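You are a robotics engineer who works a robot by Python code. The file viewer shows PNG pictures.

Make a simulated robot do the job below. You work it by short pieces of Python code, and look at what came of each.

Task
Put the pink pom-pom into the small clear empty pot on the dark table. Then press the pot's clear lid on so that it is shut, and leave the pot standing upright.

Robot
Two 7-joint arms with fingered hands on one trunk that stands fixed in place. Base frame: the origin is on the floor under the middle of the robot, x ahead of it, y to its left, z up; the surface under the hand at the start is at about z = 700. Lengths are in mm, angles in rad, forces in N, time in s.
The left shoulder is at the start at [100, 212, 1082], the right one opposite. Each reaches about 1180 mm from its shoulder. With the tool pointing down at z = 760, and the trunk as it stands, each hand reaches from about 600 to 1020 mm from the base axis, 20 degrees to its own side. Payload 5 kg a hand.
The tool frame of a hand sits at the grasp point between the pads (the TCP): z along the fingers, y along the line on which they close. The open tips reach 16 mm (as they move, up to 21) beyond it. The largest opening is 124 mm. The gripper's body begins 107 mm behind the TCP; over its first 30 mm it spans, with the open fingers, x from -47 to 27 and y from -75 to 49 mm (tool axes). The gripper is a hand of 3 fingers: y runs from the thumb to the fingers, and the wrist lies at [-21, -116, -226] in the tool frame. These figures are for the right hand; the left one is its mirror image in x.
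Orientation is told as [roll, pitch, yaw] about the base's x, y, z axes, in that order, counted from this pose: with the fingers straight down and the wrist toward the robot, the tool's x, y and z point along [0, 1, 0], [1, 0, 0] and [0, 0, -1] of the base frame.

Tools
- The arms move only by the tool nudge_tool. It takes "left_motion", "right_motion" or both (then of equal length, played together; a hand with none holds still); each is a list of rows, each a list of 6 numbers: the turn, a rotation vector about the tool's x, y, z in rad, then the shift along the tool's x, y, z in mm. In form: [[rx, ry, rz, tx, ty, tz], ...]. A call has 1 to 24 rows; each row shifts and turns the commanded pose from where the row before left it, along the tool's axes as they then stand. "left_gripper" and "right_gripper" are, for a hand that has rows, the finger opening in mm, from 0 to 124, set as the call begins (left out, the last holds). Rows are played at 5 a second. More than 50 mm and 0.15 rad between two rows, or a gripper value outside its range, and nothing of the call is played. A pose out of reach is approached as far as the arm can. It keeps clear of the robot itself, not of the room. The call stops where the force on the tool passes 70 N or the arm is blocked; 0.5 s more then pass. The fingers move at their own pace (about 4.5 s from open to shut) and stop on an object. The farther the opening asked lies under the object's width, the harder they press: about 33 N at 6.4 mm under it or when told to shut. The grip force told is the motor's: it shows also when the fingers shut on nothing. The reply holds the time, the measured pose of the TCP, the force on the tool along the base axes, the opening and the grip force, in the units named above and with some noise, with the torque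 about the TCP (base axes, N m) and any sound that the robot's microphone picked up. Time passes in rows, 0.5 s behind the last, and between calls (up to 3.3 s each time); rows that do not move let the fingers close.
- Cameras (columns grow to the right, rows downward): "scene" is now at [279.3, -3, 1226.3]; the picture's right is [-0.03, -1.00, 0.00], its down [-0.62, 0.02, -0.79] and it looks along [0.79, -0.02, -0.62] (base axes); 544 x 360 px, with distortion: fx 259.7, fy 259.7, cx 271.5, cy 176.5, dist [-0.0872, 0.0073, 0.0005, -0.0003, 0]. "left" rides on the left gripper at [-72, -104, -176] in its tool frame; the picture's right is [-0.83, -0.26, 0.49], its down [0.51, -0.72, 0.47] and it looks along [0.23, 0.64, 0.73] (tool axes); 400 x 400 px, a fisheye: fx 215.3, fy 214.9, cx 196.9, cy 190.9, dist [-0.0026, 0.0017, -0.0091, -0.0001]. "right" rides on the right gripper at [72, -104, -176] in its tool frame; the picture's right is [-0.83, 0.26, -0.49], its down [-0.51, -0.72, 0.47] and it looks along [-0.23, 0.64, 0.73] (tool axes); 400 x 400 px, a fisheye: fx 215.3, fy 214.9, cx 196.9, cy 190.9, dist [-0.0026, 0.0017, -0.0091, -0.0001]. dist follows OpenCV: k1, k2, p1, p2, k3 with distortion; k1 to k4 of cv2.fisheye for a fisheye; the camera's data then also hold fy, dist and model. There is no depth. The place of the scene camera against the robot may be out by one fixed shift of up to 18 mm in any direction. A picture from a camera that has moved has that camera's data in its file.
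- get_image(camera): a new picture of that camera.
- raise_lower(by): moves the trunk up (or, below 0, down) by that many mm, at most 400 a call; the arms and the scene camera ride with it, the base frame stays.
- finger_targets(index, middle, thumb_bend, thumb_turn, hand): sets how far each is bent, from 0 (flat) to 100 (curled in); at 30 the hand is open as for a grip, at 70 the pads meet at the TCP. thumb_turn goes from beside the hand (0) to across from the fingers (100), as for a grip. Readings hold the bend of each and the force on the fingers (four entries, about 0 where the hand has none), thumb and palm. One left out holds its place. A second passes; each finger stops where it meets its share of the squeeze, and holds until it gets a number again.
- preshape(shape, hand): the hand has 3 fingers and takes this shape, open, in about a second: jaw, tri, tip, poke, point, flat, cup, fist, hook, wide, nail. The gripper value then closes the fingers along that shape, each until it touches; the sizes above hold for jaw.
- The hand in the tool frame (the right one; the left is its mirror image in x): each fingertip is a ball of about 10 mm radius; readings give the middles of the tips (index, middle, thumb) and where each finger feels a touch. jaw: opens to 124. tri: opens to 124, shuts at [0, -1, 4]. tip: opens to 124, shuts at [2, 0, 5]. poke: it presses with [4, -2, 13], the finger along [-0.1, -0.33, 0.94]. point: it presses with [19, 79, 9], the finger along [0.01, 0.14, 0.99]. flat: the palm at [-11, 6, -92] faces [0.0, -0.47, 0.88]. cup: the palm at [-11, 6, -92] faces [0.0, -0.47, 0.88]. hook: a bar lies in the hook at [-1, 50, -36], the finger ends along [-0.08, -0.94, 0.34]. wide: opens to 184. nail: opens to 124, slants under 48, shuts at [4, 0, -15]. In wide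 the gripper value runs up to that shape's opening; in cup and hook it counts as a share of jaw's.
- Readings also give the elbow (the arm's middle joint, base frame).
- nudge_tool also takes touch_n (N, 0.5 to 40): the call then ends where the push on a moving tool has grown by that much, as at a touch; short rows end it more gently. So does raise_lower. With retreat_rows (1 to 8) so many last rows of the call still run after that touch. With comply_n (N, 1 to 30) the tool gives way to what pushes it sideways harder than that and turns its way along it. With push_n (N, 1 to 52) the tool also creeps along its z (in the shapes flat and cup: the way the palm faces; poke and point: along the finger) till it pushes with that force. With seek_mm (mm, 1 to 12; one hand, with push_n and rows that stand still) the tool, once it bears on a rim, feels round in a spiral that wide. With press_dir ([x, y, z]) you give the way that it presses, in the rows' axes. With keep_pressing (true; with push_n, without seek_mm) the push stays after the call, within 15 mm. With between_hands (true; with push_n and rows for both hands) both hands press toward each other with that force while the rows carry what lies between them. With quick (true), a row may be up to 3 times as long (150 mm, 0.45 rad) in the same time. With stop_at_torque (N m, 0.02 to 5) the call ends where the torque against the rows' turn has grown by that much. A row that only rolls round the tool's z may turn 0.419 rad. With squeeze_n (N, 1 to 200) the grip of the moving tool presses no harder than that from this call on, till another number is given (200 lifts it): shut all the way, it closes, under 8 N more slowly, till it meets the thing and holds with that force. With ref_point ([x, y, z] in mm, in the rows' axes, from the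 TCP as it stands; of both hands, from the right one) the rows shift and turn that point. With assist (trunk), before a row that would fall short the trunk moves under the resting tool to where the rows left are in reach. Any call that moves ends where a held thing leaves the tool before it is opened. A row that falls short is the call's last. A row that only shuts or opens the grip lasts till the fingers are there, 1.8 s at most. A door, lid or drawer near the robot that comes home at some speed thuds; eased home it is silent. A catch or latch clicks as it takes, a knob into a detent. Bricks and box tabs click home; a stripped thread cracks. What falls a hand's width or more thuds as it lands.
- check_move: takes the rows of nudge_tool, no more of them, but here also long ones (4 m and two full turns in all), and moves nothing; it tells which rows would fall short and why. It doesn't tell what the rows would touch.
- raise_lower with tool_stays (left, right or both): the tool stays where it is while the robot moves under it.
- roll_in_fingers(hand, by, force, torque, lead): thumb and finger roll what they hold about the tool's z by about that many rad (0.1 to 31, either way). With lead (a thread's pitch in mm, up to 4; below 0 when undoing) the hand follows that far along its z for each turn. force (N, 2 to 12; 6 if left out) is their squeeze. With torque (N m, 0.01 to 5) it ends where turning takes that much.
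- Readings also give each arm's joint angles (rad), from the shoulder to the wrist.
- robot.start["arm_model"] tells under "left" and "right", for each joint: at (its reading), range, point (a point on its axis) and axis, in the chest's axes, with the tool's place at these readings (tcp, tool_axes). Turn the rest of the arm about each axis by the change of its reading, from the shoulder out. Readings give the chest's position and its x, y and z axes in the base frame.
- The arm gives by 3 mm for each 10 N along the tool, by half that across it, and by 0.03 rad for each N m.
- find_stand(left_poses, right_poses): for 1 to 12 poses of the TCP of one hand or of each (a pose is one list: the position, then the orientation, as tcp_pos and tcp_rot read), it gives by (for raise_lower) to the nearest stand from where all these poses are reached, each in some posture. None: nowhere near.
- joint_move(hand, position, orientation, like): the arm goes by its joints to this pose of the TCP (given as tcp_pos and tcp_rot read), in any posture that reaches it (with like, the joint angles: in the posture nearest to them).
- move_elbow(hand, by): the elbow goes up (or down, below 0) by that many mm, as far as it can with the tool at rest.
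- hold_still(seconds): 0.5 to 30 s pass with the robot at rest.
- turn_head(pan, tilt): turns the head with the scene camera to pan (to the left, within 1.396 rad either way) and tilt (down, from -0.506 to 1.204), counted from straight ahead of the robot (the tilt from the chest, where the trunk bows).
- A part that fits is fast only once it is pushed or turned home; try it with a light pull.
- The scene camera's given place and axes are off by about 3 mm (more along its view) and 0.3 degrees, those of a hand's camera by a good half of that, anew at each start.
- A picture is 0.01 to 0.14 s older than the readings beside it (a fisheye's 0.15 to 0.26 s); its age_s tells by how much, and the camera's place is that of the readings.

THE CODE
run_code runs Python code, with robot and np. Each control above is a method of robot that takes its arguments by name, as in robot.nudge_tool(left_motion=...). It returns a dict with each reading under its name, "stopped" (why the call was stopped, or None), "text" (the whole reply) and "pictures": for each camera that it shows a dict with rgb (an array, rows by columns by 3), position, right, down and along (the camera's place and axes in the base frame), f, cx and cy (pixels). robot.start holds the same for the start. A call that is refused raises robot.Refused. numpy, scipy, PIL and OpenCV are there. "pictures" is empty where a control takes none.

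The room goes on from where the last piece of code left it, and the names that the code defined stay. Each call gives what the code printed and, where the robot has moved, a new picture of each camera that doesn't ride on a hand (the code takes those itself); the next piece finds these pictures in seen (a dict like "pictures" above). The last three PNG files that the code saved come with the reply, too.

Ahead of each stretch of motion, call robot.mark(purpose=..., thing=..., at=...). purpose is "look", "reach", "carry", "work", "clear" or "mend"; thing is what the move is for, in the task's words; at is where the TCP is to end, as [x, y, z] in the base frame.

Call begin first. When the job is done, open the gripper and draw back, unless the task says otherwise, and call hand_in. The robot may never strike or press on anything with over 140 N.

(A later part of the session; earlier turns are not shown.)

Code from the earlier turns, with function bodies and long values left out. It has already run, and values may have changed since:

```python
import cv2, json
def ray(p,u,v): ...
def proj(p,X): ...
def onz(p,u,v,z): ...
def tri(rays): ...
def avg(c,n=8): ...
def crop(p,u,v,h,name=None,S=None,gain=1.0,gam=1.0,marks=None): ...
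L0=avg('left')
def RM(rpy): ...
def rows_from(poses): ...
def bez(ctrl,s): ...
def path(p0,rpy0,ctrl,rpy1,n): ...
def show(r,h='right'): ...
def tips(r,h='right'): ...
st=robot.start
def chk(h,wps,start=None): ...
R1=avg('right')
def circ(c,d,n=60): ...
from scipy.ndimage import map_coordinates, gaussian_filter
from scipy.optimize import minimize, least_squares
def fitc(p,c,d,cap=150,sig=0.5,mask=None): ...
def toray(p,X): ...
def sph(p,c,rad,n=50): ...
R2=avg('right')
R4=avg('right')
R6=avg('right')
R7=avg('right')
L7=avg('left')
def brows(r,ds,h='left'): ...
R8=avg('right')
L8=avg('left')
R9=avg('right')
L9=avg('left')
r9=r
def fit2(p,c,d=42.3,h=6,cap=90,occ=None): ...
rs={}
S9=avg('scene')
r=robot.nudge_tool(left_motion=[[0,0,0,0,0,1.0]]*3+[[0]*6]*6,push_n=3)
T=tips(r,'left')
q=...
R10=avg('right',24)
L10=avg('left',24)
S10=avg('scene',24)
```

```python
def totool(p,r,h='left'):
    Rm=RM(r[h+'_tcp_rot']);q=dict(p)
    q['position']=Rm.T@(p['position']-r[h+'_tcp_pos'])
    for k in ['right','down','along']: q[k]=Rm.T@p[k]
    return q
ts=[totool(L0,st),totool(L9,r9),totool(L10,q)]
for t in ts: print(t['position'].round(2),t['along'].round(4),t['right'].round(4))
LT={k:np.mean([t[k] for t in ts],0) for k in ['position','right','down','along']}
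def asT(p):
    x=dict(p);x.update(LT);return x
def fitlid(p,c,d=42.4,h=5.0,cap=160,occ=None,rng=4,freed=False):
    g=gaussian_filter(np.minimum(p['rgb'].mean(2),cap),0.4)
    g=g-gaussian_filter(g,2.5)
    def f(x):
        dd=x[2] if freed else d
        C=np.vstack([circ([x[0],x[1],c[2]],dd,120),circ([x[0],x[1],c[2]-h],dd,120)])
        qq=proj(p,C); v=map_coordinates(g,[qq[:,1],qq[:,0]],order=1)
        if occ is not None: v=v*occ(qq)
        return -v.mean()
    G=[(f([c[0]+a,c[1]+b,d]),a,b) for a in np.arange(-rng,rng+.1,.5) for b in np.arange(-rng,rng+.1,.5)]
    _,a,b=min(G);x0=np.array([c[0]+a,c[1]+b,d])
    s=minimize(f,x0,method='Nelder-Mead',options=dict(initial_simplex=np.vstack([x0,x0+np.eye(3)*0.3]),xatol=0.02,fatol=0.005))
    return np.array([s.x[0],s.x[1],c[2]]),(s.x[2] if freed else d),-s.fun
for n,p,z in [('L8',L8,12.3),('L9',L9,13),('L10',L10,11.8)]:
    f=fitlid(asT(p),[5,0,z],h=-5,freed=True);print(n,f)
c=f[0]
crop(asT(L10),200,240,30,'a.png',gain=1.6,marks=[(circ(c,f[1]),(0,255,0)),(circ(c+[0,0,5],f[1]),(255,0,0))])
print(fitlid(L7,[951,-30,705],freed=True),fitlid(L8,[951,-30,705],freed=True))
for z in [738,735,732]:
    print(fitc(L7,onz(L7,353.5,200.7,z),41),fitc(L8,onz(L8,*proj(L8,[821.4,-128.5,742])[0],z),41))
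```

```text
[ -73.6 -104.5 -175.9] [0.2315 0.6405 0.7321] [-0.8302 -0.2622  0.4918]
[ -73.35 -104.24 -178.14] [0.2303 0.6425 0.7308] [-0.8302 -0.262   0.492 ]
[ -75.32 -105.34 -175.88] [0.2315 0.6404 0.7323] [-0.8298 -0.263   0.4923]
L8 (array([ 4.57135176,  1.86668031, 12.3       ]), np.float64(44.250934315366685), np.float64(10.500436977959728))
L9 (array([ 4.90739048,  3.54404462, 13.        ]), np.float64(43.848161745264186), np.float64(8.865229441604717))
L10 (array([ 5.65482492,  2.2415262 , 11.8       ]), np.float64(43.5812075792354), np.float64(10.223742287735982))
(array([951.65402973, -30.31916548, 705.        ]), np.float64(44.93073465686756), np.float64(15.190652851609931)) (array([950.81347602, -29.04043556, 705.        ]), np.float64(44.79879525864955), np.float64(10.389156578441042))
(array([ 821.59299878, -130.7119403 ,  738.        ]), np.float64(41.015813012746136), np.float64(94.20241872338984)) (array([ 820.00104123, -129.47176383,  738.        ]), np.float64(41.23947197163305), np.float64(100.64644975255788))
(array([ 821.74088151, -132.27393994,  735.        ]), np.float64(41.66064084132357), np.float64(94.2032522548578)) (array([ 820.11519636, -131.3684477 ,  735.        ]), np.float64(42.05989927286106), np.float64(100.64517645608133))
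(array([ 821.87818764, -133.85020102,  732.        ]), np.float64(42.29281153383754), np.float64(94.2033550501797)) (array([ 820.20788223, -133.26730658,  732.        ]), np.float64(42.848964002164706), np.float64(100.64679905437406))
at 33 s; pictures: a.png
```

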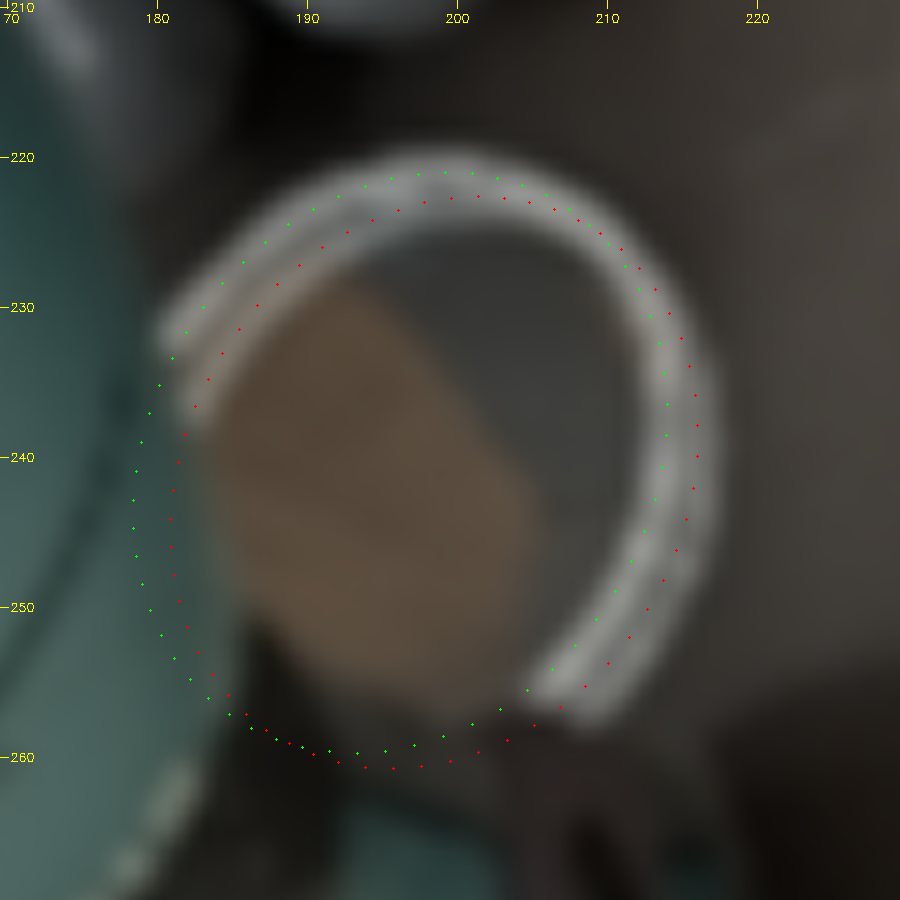

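```python
LT['position']=np.array([-72.3,-104.2,-176.2])
robot.mark(purpose='reach',thing="pot's clear lid",at=[949.6,-29.6,718.3])
r=robot.nudge_tool(left_motion=[[0,0,0,1.5,0.3,-2.4],[0,0,0,3.0,0.6,0]]+[[0]*6]*10,left_gripper=5,squeeze_n=7)
show(r,'left');print(tips(r,'left').round(1))
R11=avg('right');L11=avg('left');r11=r
crop(L11,200,240,40,'a.png',gain=2.4)
crop(R11,50,80,30,'r.png',gain=2.2)
```

```text
t 35.3 stopped None
  tcp_pos [949.6, -29.5, 720.0]
  tcp_rot [0.003, -0.023, -0.597]
  contact_force [0.6, 0.0, 3.7]
  wrist_torque [0.05, 0.07, 0.03]
  grip_width 22.7
  finger_force 7.1
  bend [64.0, 61.0, 63.0, 100.0]
  finger forces [2.3, 2.8, 0.1, 0.1, 6.5, 0.1]
  fingertips [[-8.8, 20.2, 5.1], [16.0, 24.6, 5.1], [-0.2, -21.2, 2.7]]
  joint angles [1.644, 0.262, -0.866, 1.244, 0.799, -1.164, 0.094]
  elbow [511.5, 310.7, 851.3]
 * left_mean force [0.22, -0.43, 3.27]
 * left_touch [[-3.0, 20.8, 14.7], [10.0, 21.5, 16.0], [2.9, -21.7, 13.8]]
 * right_mean force [0.0, 0.09, -0.1]
 * left joints allow a turn about the tool's z of [1.222, -2.269]
[[961.5 -48.2 715.3]
 [979.  -30.1 715.5]
 [932.  -17.8 716.8]]
at 35 s; pictures: scene, a.png, r.png
```

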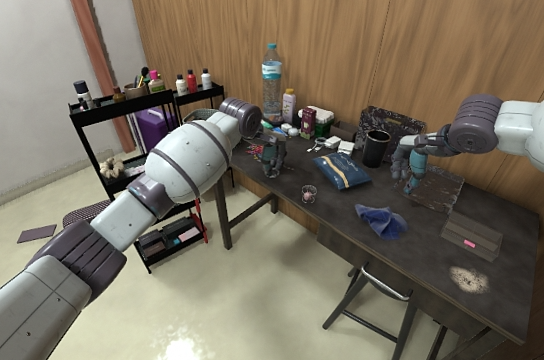

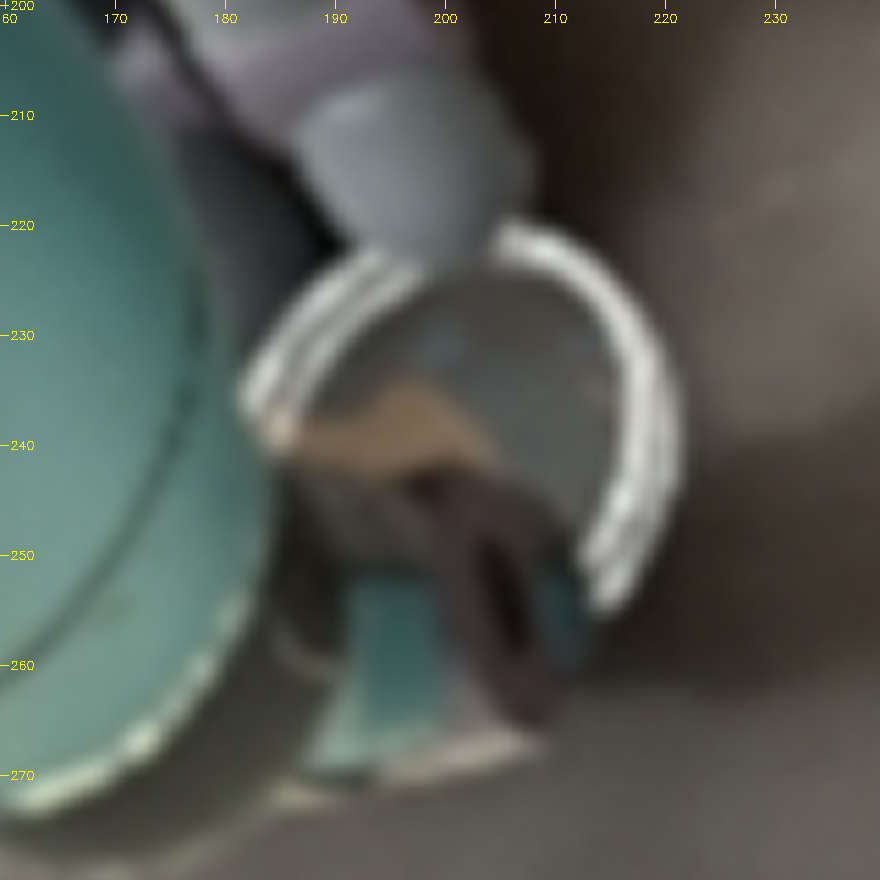

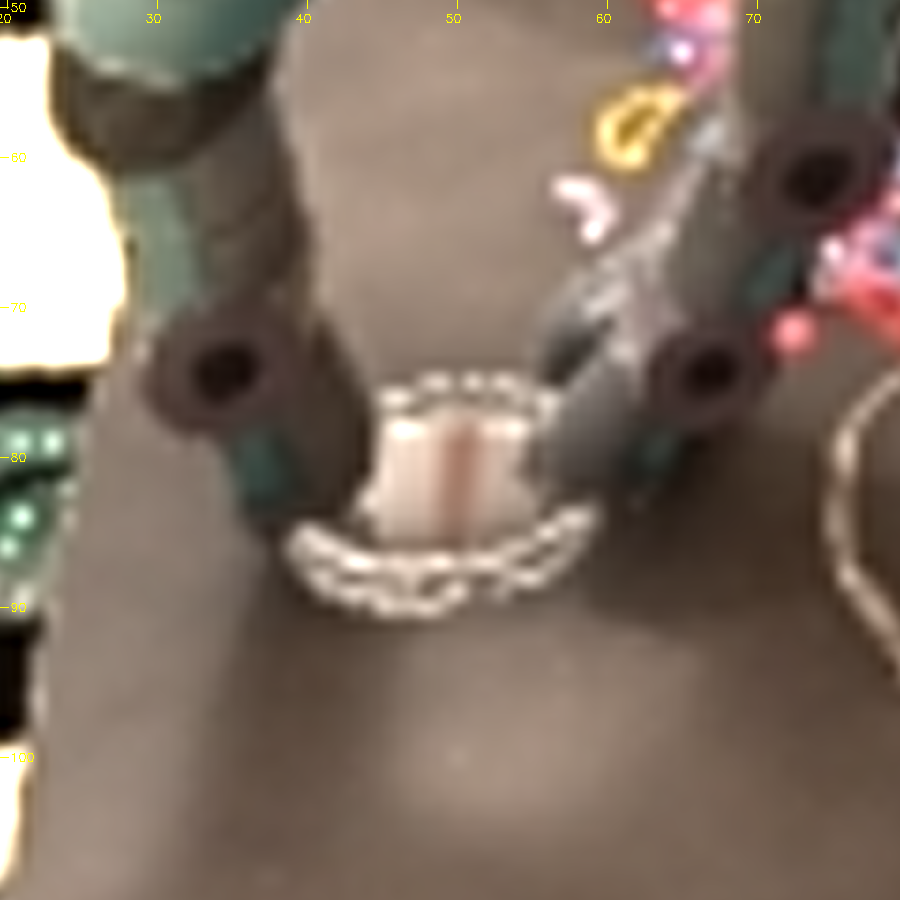

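```python
robot.mark(purpose='carry',thing="pot's clear lid",at=[818,-134,755])
r=robot.nudge_tool(left_motion=brows(r,[[0,0,1],[0,0,1.5],[0,0,2.5],[0,0,4],[0,0,4],[0,0,3]]))
show(r,'left');print(tips(r,'left').round(1))
R12=avg('right');L12=avg('left');r12=r
crop(L12,200,240,40,'a.png',gain=2.4)
crop(R12,50,76,30,'r.png',gain=2.2)
```

```text
t 36.9 stopped None
  tcp_pos [948.1, -30.8, 733.5]
  tcp_rot [0.002, -0.023, -0.597]
  contact_force [-0.3, 0.4, 0.5]
  wrist_torque [-0.01, 0.02, -0.02]
  grip_width 22.2
  finger_force 6.7
  bend [64.0, 61.0, 63.0, 100.0]
  finger forces [1.9, 2.5, 0.0, 0.0, 6.1, 0.1]
  fingertips [[-9.6, 18.6, 4.8], [16.4, 22.8, 5.1], [-0.7, -21.3, 3.9]]
  joint angles [1.655, 0.264, -0.859, 1.257, 0.803, -1.183, 0.101]
  elbow [512.3, 310.8, 855.6]
 * left_touch [[-3.1, 20.2, 15.3], [9.9, 19.3, 15.1], [6.2, -22.4, 14.8]]
 * left joints allow a turn about the tool's z of [1.222, -2.269]
[[958.2 -49.2 729.1]
 [976.3 -30.1 729. ]
 [930.2 -19.5 729.1]]
at 37 s; pictures: scene, a.png, r.png
```

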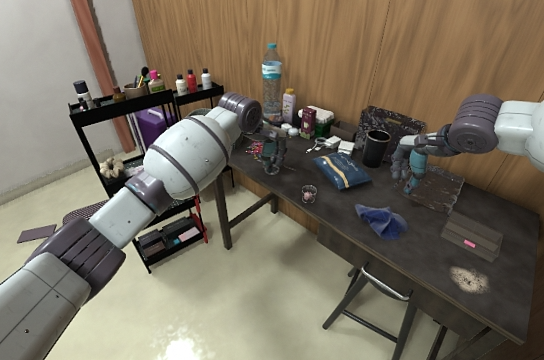

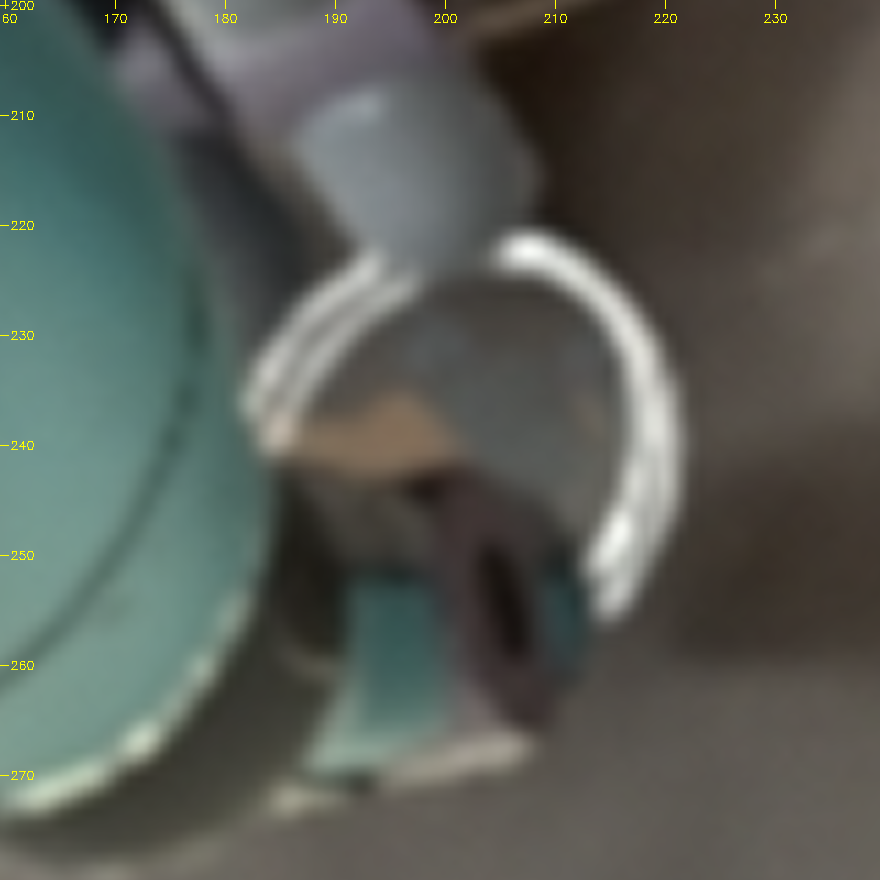

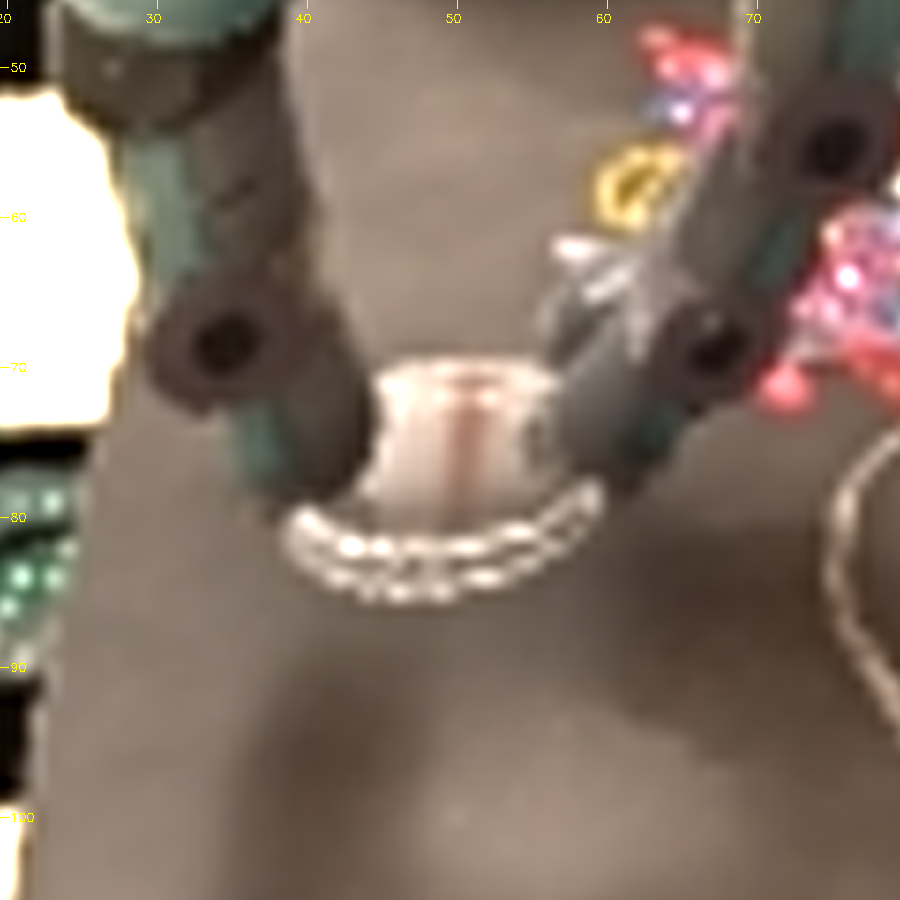

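```python
f=fitlid(asT(L12),[4,0,14],h=-5,freed=True);print(f, fitlid(asT(L11),[4,0,14],h=-5,freed=True))
lidT=f[0]
rot=[0.002,-0.023,-0.597];Rm=RM(rot)
pot=np.array([820.7,-131,736.])
tgt=pot+[0,0,8+5.5]-Rm@lidT;print(tgt)
robot.mark(purpose='carry',thing="pot's clear lid",at=[float(tgt[0]),float(tgt[1]),754])
p0=[948.8,-30.2,734]
rows=path(p0,rot,[[945,-33,778],[850,-107,780],tgt],rot,12)
r=robot.nudge_tool(left_motion=rows)
show(r,'left')
```

```text
(array([ 5.02898472,  0.64550689, 14.        ]), np.float64(45.31429215021295), np.float64(9.550448664012617)) (array([ 4.56796689,  1.63015438, 14.        ]), np.float64(44.50133572526323), np.float64(8.935281523059807))
[ 817.05735459 -134.63859349  763.47136852]
t 39.8 stopped None
  tcp_pos [817.1, -133.7, 763.0]
  tcp_rot [0.003, -0.023, -0.597]
  contact_force [-0.9, -1.0, -0.9]
  wrist_torque [-0.02, 0.02, 0.02]
  grip_width 22.2
  finger_force 7.4
  bend [64.0, 61.0, 63.0, 100.0]
  finger forces [1.8, 2.4, 0.1, 0.0, 6.2, 0.0]
  fingertips [[-9.6, 18.6, 4.8], [16.4, 22.8, 5.1], [-0.7, -21.3, 3.9]]
  joint angles [1.585, 0.232, -0.927, 1.618, 0.651, -1.381, 0.412]
  elbow [498.5, 294.9, 828.1]
 * left_touch [[-2.4, 19.7, 15.1], [10.3, 20.2, 16.3], [6.4, -23.3, 15.0]]
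 * left joints allow a turn about the tool's z of [3.142, -1.222]
at 40 s; pictures: scene
```

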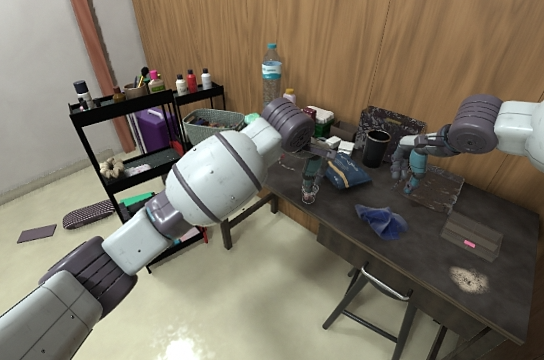

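```python
R13=avg('right',16);L13=avg('left',16);S13=avg('scene',16);r13=r
crop(L13,205,243,35,'a.png',gain=2.0)
crop(R13,36,130,30,'r.png',gain=1.8)
crop(S13,309,188,20,'s.png',gain=1.8)
```

```text
at 40 s; pictures: a.png, r.png, s.png
```

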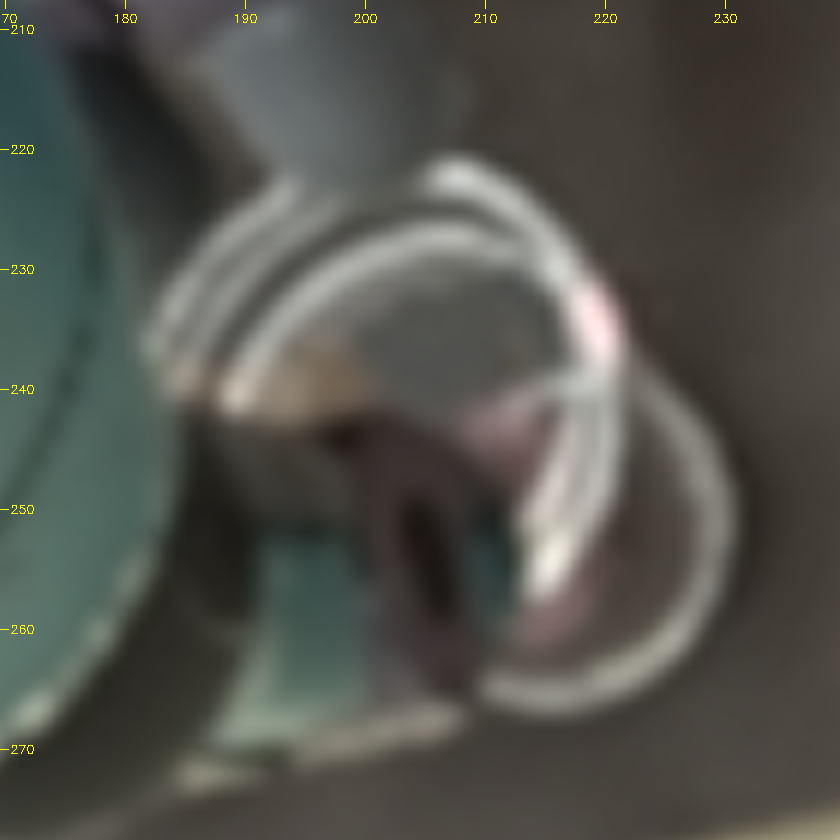

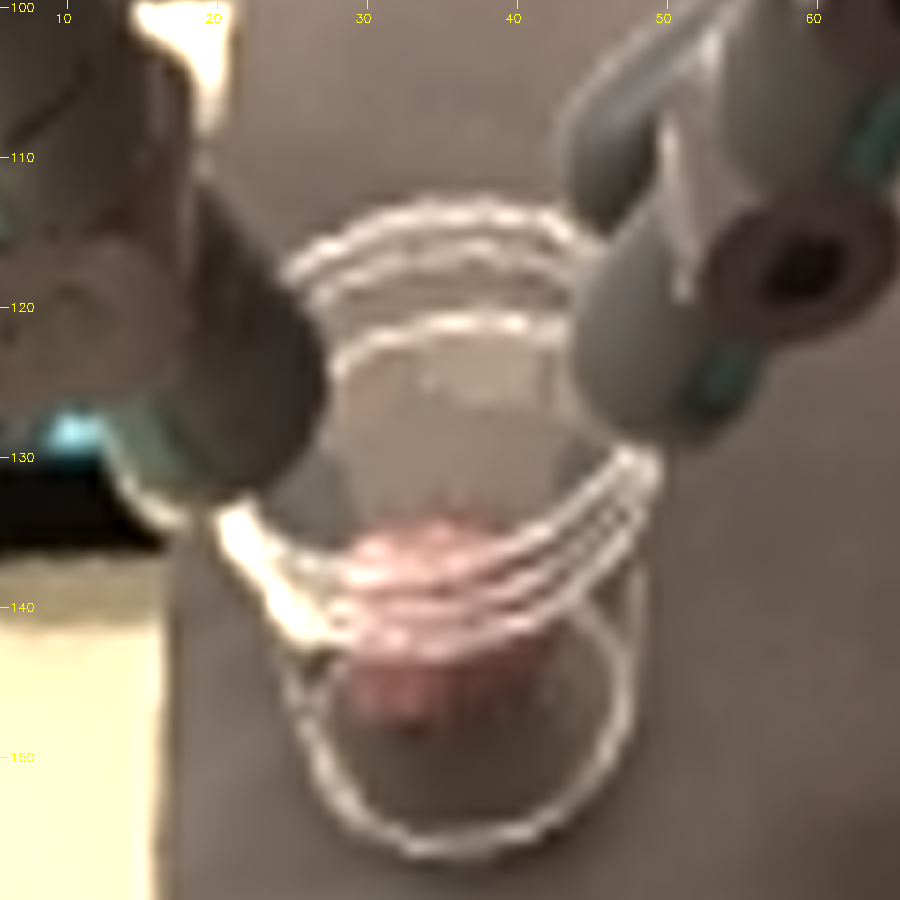

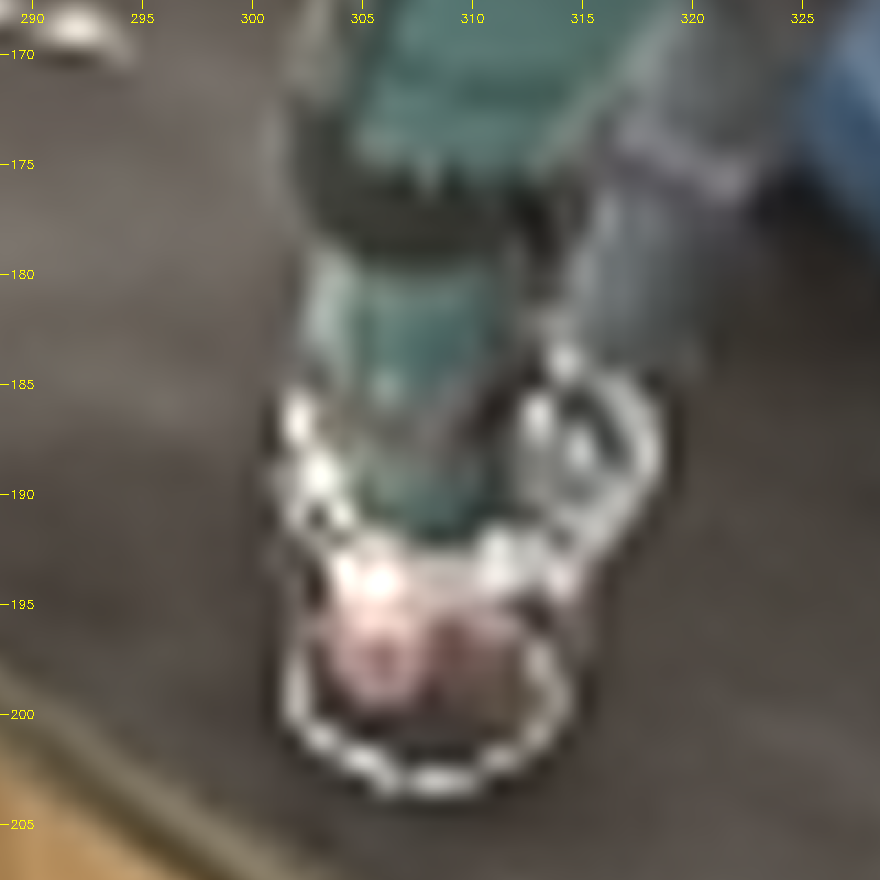

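```python
from scipy.spatial import cKDTree
from scipy.special import erf
from scipy.optimize import lsq_linear, nnls
def ringres(p,rings,pix,sec,sig):
    g=p['rgb'][pix[:,1],pix[:,0],1]
    cols=[]
    for c,d in rings:
        q=proj(p,circ(c,d,720));t=np.roll(q,-1,0)-np.roll(q,1,0);n=np.stack([t[:,1],-t[:,0]],1);n/=np.linalg.norm(n,axis=1)[:,None]
        if ((q-q.mean(0))*n).sum()<0:n=-n
        _,i=cKDTree(q).query(pix);dd=((pix-q[i])*n[i]).sum(1)
        cols.append(np.exp(-dd**2/2/sig**2))
        if len(cols)==1: step=0.5-0.5*erf(dd/sig/1.414)
    A=np.stack(cols+[step,1-step],1);res=np.zeros(len(g))
    for s in np.unique(sec):
        m=sec==s
        if m.sum()<12: continue
        x,_=nnls(A[m],g[m]);res[m]=A[m]@x-g[m]
    return res
def pixset(p,rings,vis,w=2.6,ns=24):
    Q=np.vstack([proj(p,circ(c,d,200)) for c,d in rings]);cen=Q.mean(0)
    U,V=np.meshgrid(np.arange(int(cen[0])-35,int(cen[0])+35),np.arange(int(cen[1])-35,int(cen[1])+35));pix=np.stack([U.ravel(),V.ravel()],1)
    m=(cKDTree(Q).query(pix)[0]<w)&vis(pix[:,0],pix[:,1]);pix=pix[m]
    sec=((np.arctan2(*(pix-cen).T)+np.pi)/2/np.pi*ns).astype(int)
    return pix,sec
def poly(pts):
    c=np.array(pts,np.float32)
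    return lambda u,v: np.array([cv2.pointPolygonTest(c,(float(a),float(b)),False)>=0 for a,b in zip(u,v)])
thR=poly([(0,100),(20,108),(27,118),(29,125),(27,131),(22,134),(19,136),(18,160),(0,160)]);fiR=poly([(42,100),(42,112),(45,116),(42.5,122),(44,128),(50,130),(60,130),(60,100)])
visR=lambda u,v: ~thR(u,v)&~fiR(u,v)
thL=poly([(170,220),(178,222),(182,232),(185,242),(201,241),(211,248),(213.5,258),(209,267),(170,280)]);fiL=poly([(186,210),(192,222),(197,225.5),(203,224.5),(208,219.5),(210,205)])
visL=lambda u,v: ~thL(u,v)&~fiL(u,v)
def fitrings(p,mk,x0,vis,sig):
    x=np.array(x0,float)
    for it in range(2):
        pix,sec=pixset(p,mk(x),vis)
        s=least_squares(lambda y:ringres(p,mk(x+y-100),pix,sec,sig),np.full(len(x),100.),diff_step=3e-4,loss='soft_l1',f_scale=6);x=x+s.x-100
    return x,np.sqrt(np.mean(s.fun**2))
def same(p,ref):
    x=dict(p)
    for k in ['position','right','down','along']:x[k]=ref[k]
    return x
xr,e=fitrings(same(R12,R7),lambda x:[([x[0],x[1],738],x[2])],[824,-125,40.3],lambda u,v:u>19,0.6);print('R pot',xr,e)
mkR=lambda x:[([xr[0]+x[0],xr[1]+x[1],744+x[3]],x[2]),([xr[0]+x[0],xr[1]+x[1],744],x[2]),([xr[0],xr[1],738],xr[2])]
xl,e=fitrings(same(R13,R7),mkR,[0,0,43,5],visR,0.6);print('R lid',xl,e)
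crop(same(R13,R7),36,130,25,'r.png',gain=1.5,marks=[(circ(*a),c) for a,c in zip(mkR(xl),[(0,255,0),(255,0,0),(0,0,255)])])
P12=same(L12,L13)
c0=np.array(r13['left_tcp_pos'])+RM(r13['left_tcp_rot'])@lidT;print(c0)
mk=lambda x:[([x[0],x[1],744+xl[3]],x[2]),([x[0],x[1],744],x[2])]
yl,e=fitrings(P12,mk,[c0[0],c0[1],44.5],visL,0.95);print('L lid',yl,e)
mkL=lambda x:mk(yl)+[([x[0],x[1],738],yl[2]*xr[2]/xl[2])]
yp,e=fitrings(L13,mkL,[yl[0]+0.5,yl[1]],visL,0.95);print('L pot',yp,e)
crop(L13,205,243,30,'a.png',gain=1.8,marks=[(circ(*a),c) for a,c in zip(mkL(yp),[(0,255,0),(255,0,0),(0,0,255)])])
dR=toray(R7,np.array([xr[0],xr[1],744]))[1];dL=toray(L13,np.array([yl[0],yl[1],744]))[1]
print(tri([(np.array([xl[0],xl[1],6]),dR),(np.array([yl[0]-yp[0],yl[1]-yp[1],6]),dL)]))
```

```text
R pot [ 824.68480631 -125.0516965    40.81052105] 11.271303345515312
R lid [ 0.11806004  1.72554296 45.40271117  5.09945429] 9.514711797917263
[ 820.7504123  -130.04977312  749.03369411]
L lid [ 822.06572393 -129.47029876   45.89018564] 4.740424270563583
L pot [ 821.35043544 -128.93816737] 5.283896299145857
(array([-1.7468253 , -0.59864128,  9.24036661]), [0.2, 0.2])
at 40 s; pictures: r.png, a.png
```

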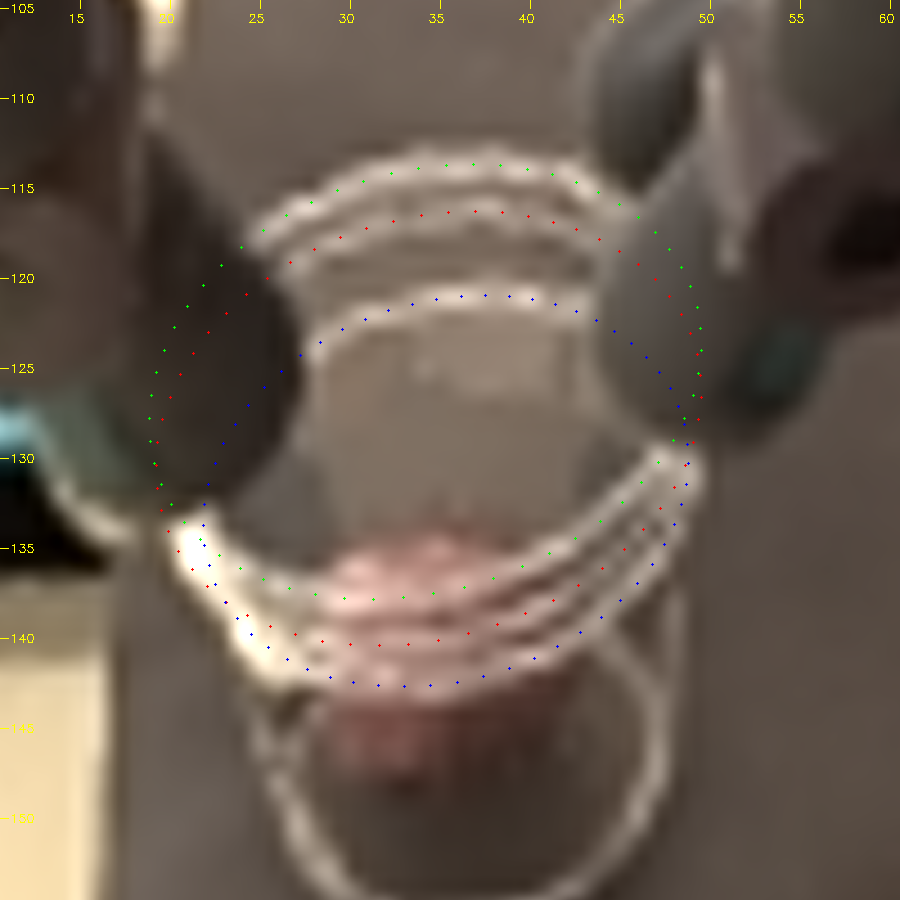

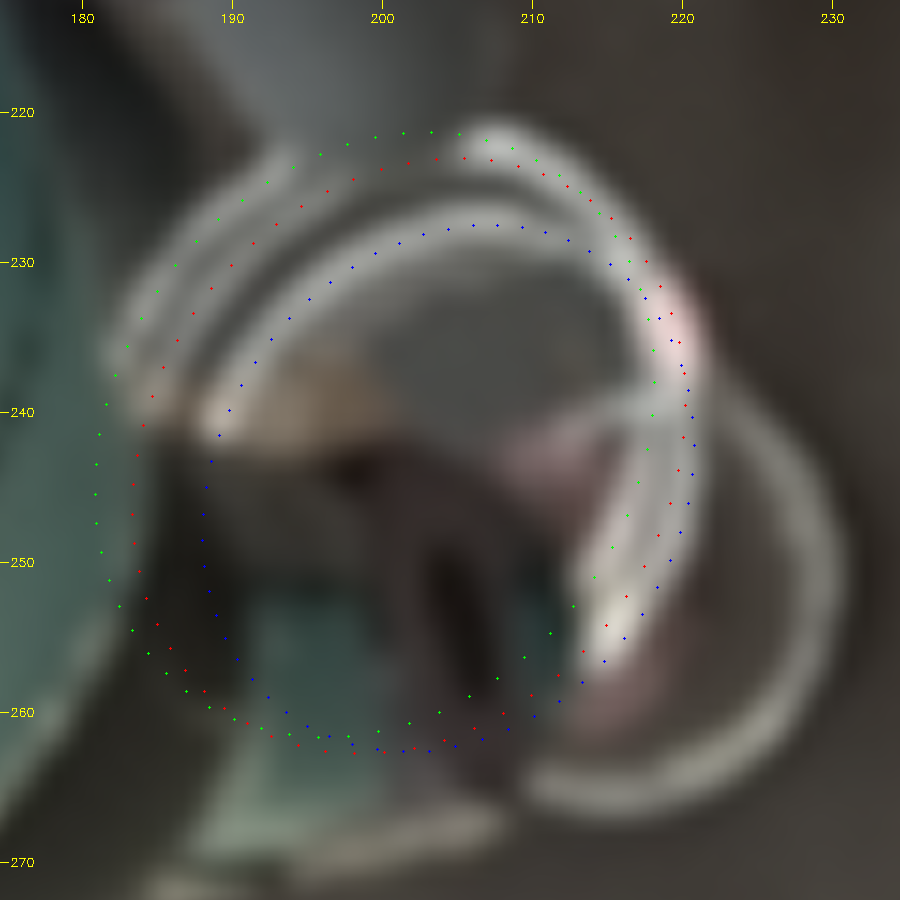

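```python
robot.mark(purpose='carry',thing="pot's clear lid",at=[818.5,-133.8,751])
r=robot.nudge_tool(left_motion=brows(r,[[0.6,0.2,-2.2],[0.6,0.2,-2.6],[0.2,0,-1.8]]),touch_n=3)
show(r,'left')
def meas(gap,name=True,off=(0,0)):
    global Rn,Ln
    Rn=same(avg('right',16),R7);Ln=same(avg('left',16),L13)
    zb=738+gap
    mkR=lambda x:[([xr[0]+x[0],xr[1]+x[1],zb+5.1],44.9),([xr[0]+x[0],xr[1]+x[1],zb],44.9),([xr[0],xr[1],738],xr[2])]
    a,e=fitrings(Rn,mkR,list(off),lambda u,v:visR(u,v-(9-gap)*0.5),0.6);print('R lid-pot',a,e)
    zp=744-gap
    mkL=lambda x:mk(yl)+[([x[0],x[1],zp],41.6)]
    b,e=fitrings(Ln,mkL,[yl[0],yl[1]],visL,0.95);print('L lid-pot',yl[:2]-b,e)
    print(tri([(np.array([a[0],a[1],gap]),dR),(np.array([yl[0]-b[0],yl[1]-b[1],gap]),dL)]))
    crop(Rn,36,132,25,'r.png',gain=1.5,marks=[(circ(*k),c) for k,c in zip(mkR(a),[(0,255,0),(255,0,0),(0,0,255)])])
    crop(Ln,205,243,30,'a.png',gain=1.8,marks=[(circ(*k),c) for k,c in zip(mkL(b),[(0,255,0),(255,0,0),(0,0,255)])])
meas(2.3)
R14,L14=Rn,Ln
visB=lambda u,v:(u>223)|((v>261)&(u>212))
for p,gap in [(L13,8.9),(L14,2.3)]:
    b,e=fitrings(p,lambda x:[([x[0],x[1],744-gap-35.5],34.5)],yl[:2],visB,1.0);print('base',yl[:2]-b,e)
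```

```text
t 40.7 stopped None
  tcp_pos [818.2, -131.8, 756.6]
  tcp_rot [0.002, -0.023, -0.597]
  contact_force [0.2, -0.5, -0.2]
  wrist_torque [-0.02, 0.0, 0.01]
  grip_width 22.2
  finger_force 6.6
  bend [64.0, 61.0, 63.0, 100.0]
  finger forces [1.8, 2.5, 0.0, 0.0, 6.2, 0.0]
  fingertips [[-9.6, 18.6, 4.8], [16.4, 22.8, 5.1], [-0.7, -21.3, 3.9]]
  joint angles [1.578, 0.232, -0.929, 1.613, 0.646, -1.37, 0.408]
  elbow [493.9, 293.7, 824.0]
 * left_touch [[-3.6, 20.6, 14.4], [9.8, 19.4, 15.8], [6.5, -23.0, 15.8]]
 * left joints allow a turn about the tool's z of [3.142, -1.222]
R lid-pot [-0.32310841 -0.07003143] 8.872633185290036
L lid-pot [-0.21083099 -0.66338121] 5.213424118092002
(array([-0.82585253, -0.67928435,  3.13748747]), [0.0, 0.0])
base [-1.8722662  -0.43394476] 2.165209874776968
base [-0.71815261 -0.34231451] 2.1427219666866
at 41 s; pictures: scene, r.png, a.png
```

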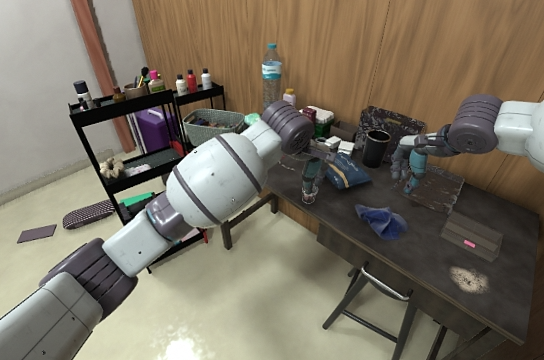

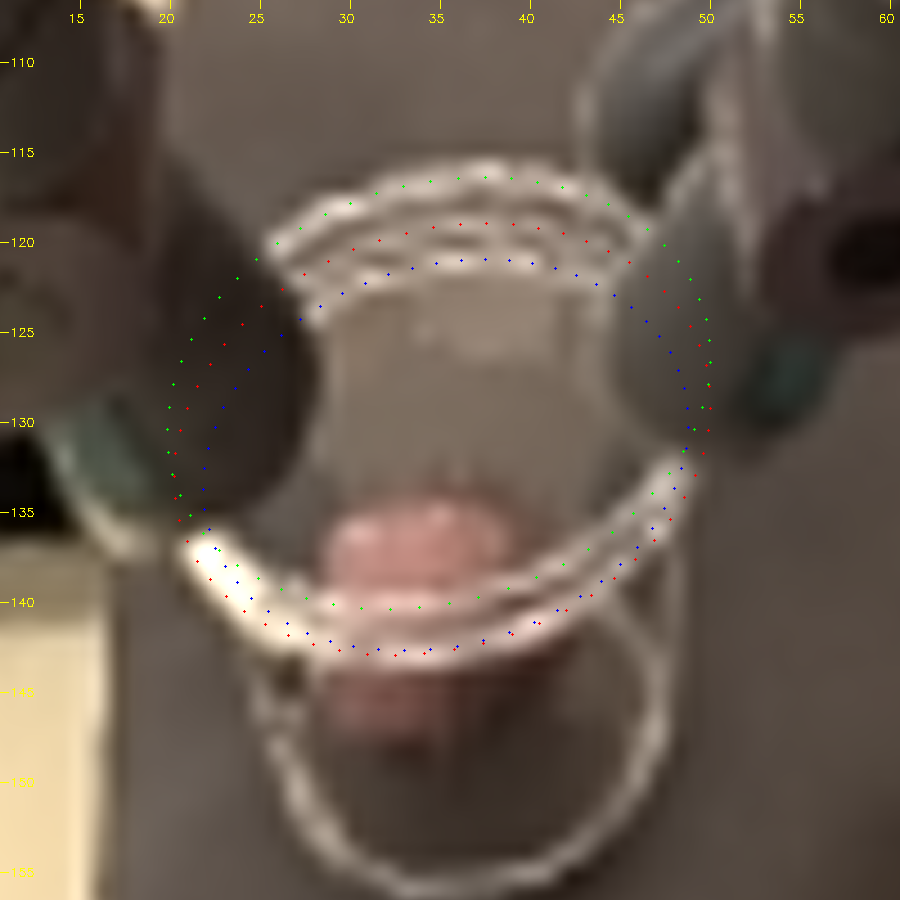

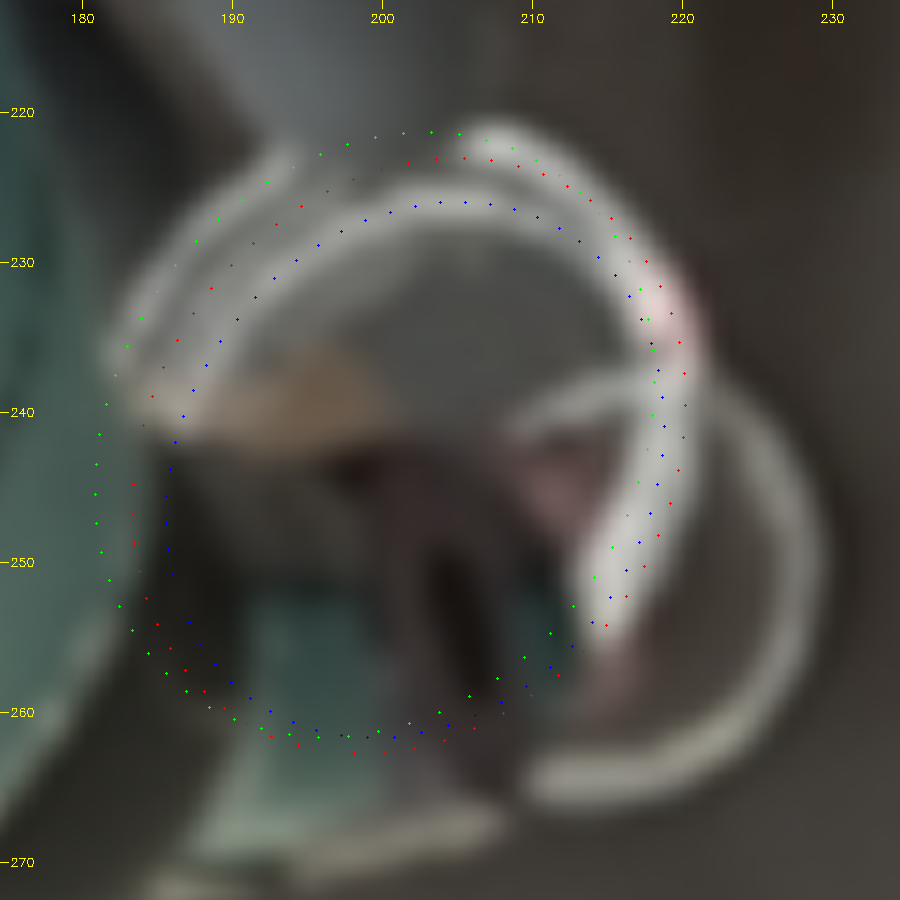

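```python
robot.mark(purpose='carry',thing="pot's clear lid",at=[819,-132.5,750])
r=robot.nudge_tool(left_motion=brows(r,[[0.4,0.3,-0.8],[0.2,0.2,-0.8]]+[[0,0,-0.7]]*10),touch_n=4)
show(r,'left')
meas(-1.5)
```

```text
t 43.3 stopped stopped in row 10 (left hand): the force on the tool changed by as much as was asked; the commanded pose now lies on the row's line, as far along as the tool got
  tcp_pos [819.2, -132.0, 753.5]
  tcp_rot [0.002, -0.023, -0.597]
  contact_force [-0.6, -0.4, 0.4]
  wrist_torque [-0.02, -0.03, -0.01]
  grip_width 22.0
  finger_force 6.7
  bend [64.0, 61.0, 63.0, 100.0]
  finger forces [2.2, 2.5, 0.0, 0.0, 8.8, 0.0]
  fingertips [[-9.6, 18.6, 4.8], [16.4, 22.8, 5.1], [-0.7, -21.3, 3.9]]
  joint angles [1.574, 0.232, -0.929, 1.606, 0.644, -1.363, 0.403]
  elbow [493.6, 294.8, 822.7]
 * left_touch [[-2.9, 20.4, 14.8], [10.0, 19.4, 16.2], [5.8, -23.2, 14.5]]
 * left joints allow a turn about the tool's z of [3.142, -1.222]
 * stopped in row 10 (left hand) the force on the tool changed by as much as was asked; the commanded pose now lies on the row's line, as far along as the tool got
R lid-pot [ 0.61309577 -0.18126442] 8.599694966334466
L lid-pot [0.61552463 0.37075242] 4.683490192973313
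(array([ 1.1110186 ,  0.38177632, -2.24535212]), [0.0, 0.0])
at 43 s; pictures: scene, r.png, a.png
```

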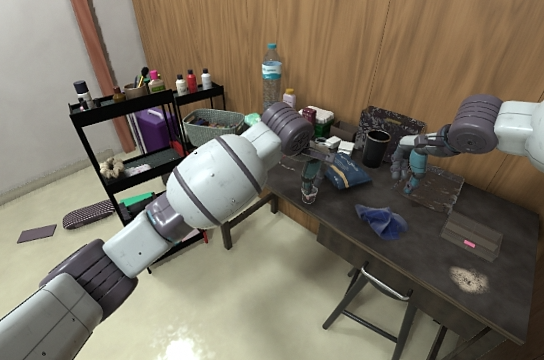

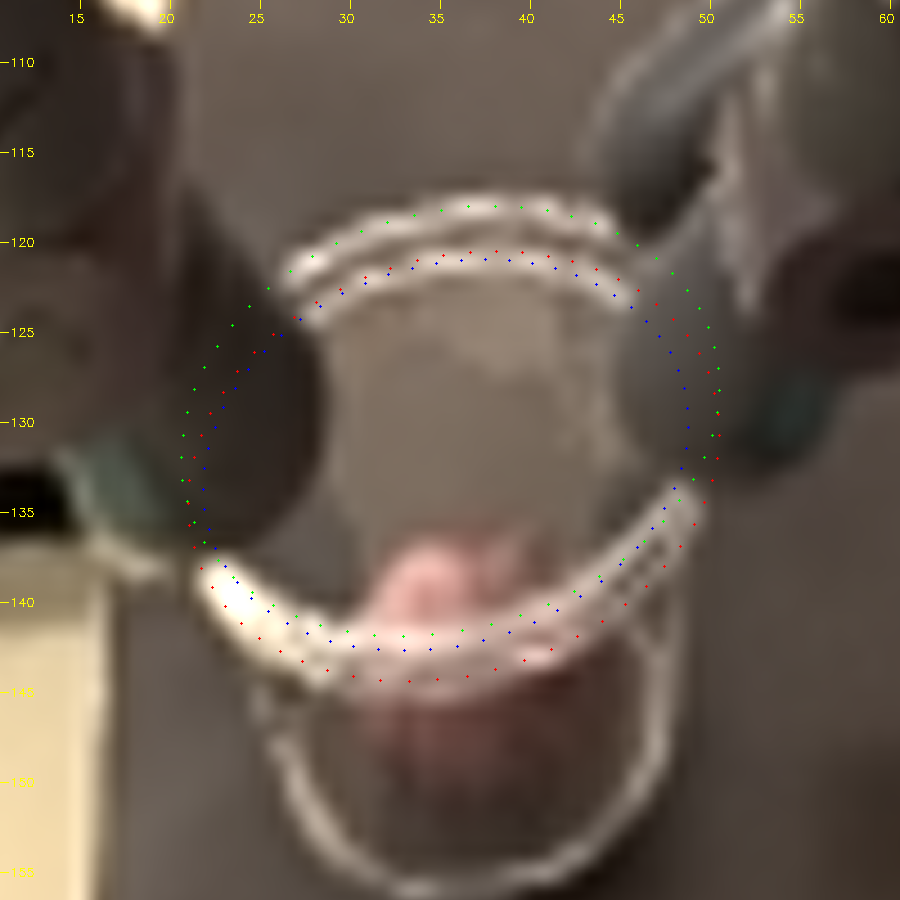

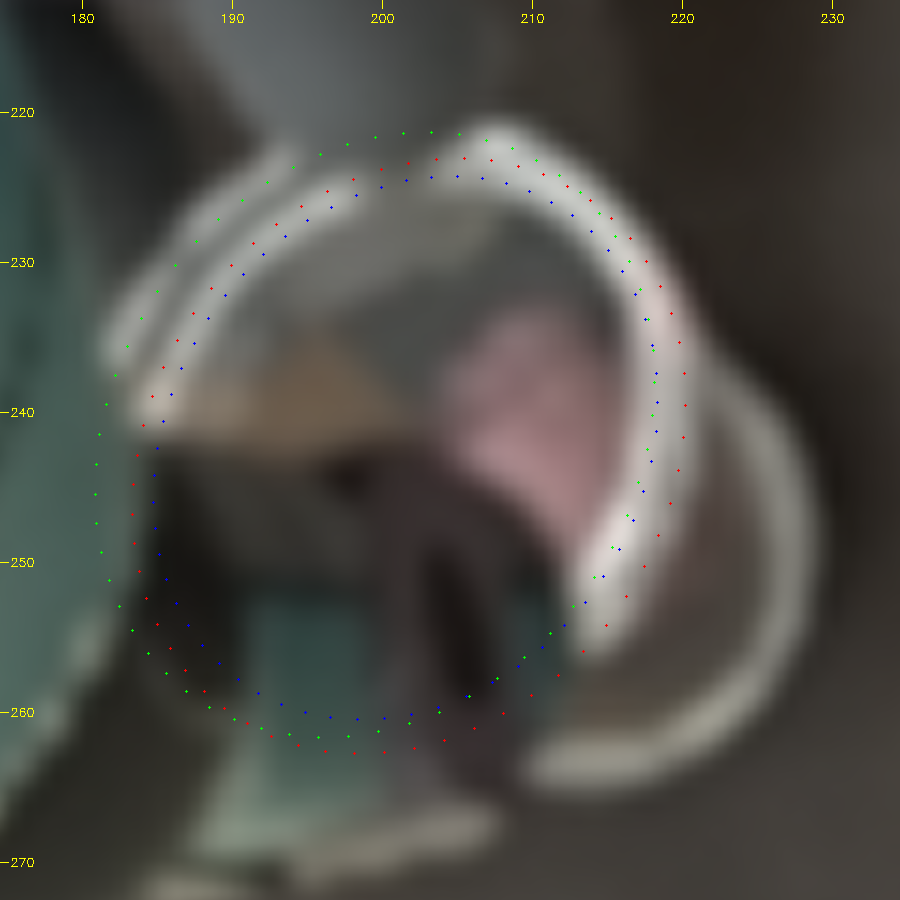

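```python
robot.mark(purpose='work',thing="pot's clear lid",at=[819,-132.3,749])
r=robot.nudge_tool(left_motion=[[0]*6]*8,push_n=15)
show(r,'left');print([l for l in r['text'].split('\n') if not l.startswith(('left','right','chest','trunk','head'))])
meas(-3.5)
```

```text
t 45.0 stopped None
  tcp_pos [819.4, -132.0, 751.8]
  tcp_rot [0.004, -0.026, -0.596]
  contact_force [-1.8, 0.2, 15.4]
  wrist_torque [0.1, 0.09, 0.07]
  grip_width 21.9
  finger_force 7.2
  bend [65.0, 61.0, 63.0, 100.0]
  finger forces [5.6, 3.0, 0.0, 0.1, 13.0, 0.1]
  fingertips [[-9.6, 18.6, 4.8], [16.4, 22.8, 5.1], [1.0, -22.0, 3.9]]
  joint angles [1.571, 0.229, -0.93, 1.602, 0.639, -1.356, 0.401]
  elbow [492.6, 290.1, 823.0]
 * left_mean force [-0.18, 0.62, 11.94]
 * left_touch [[-3.9, 19.5, 14.8], [10.7, 19.7, 15.4], [3.5, -22.8, 13.6]]
 * right_mean force [0.06, 0.01, 0.01]
 * left joints allow a turn about the tool's z of [3.142, -2.618]
 * heard snap
['t: 45.0', 'heard: snap']
R lid-pot [ 0.79529473 -1.28951702] 10.02855161286437
L lid-pot [-0.50948829  0.29575416] 4.060565588877166
(array([ 1.85458646,  0.37369758, -6.05524912]), [0.5, 0.5])
at 45 s; pictures: scene, r.png, a.png
```

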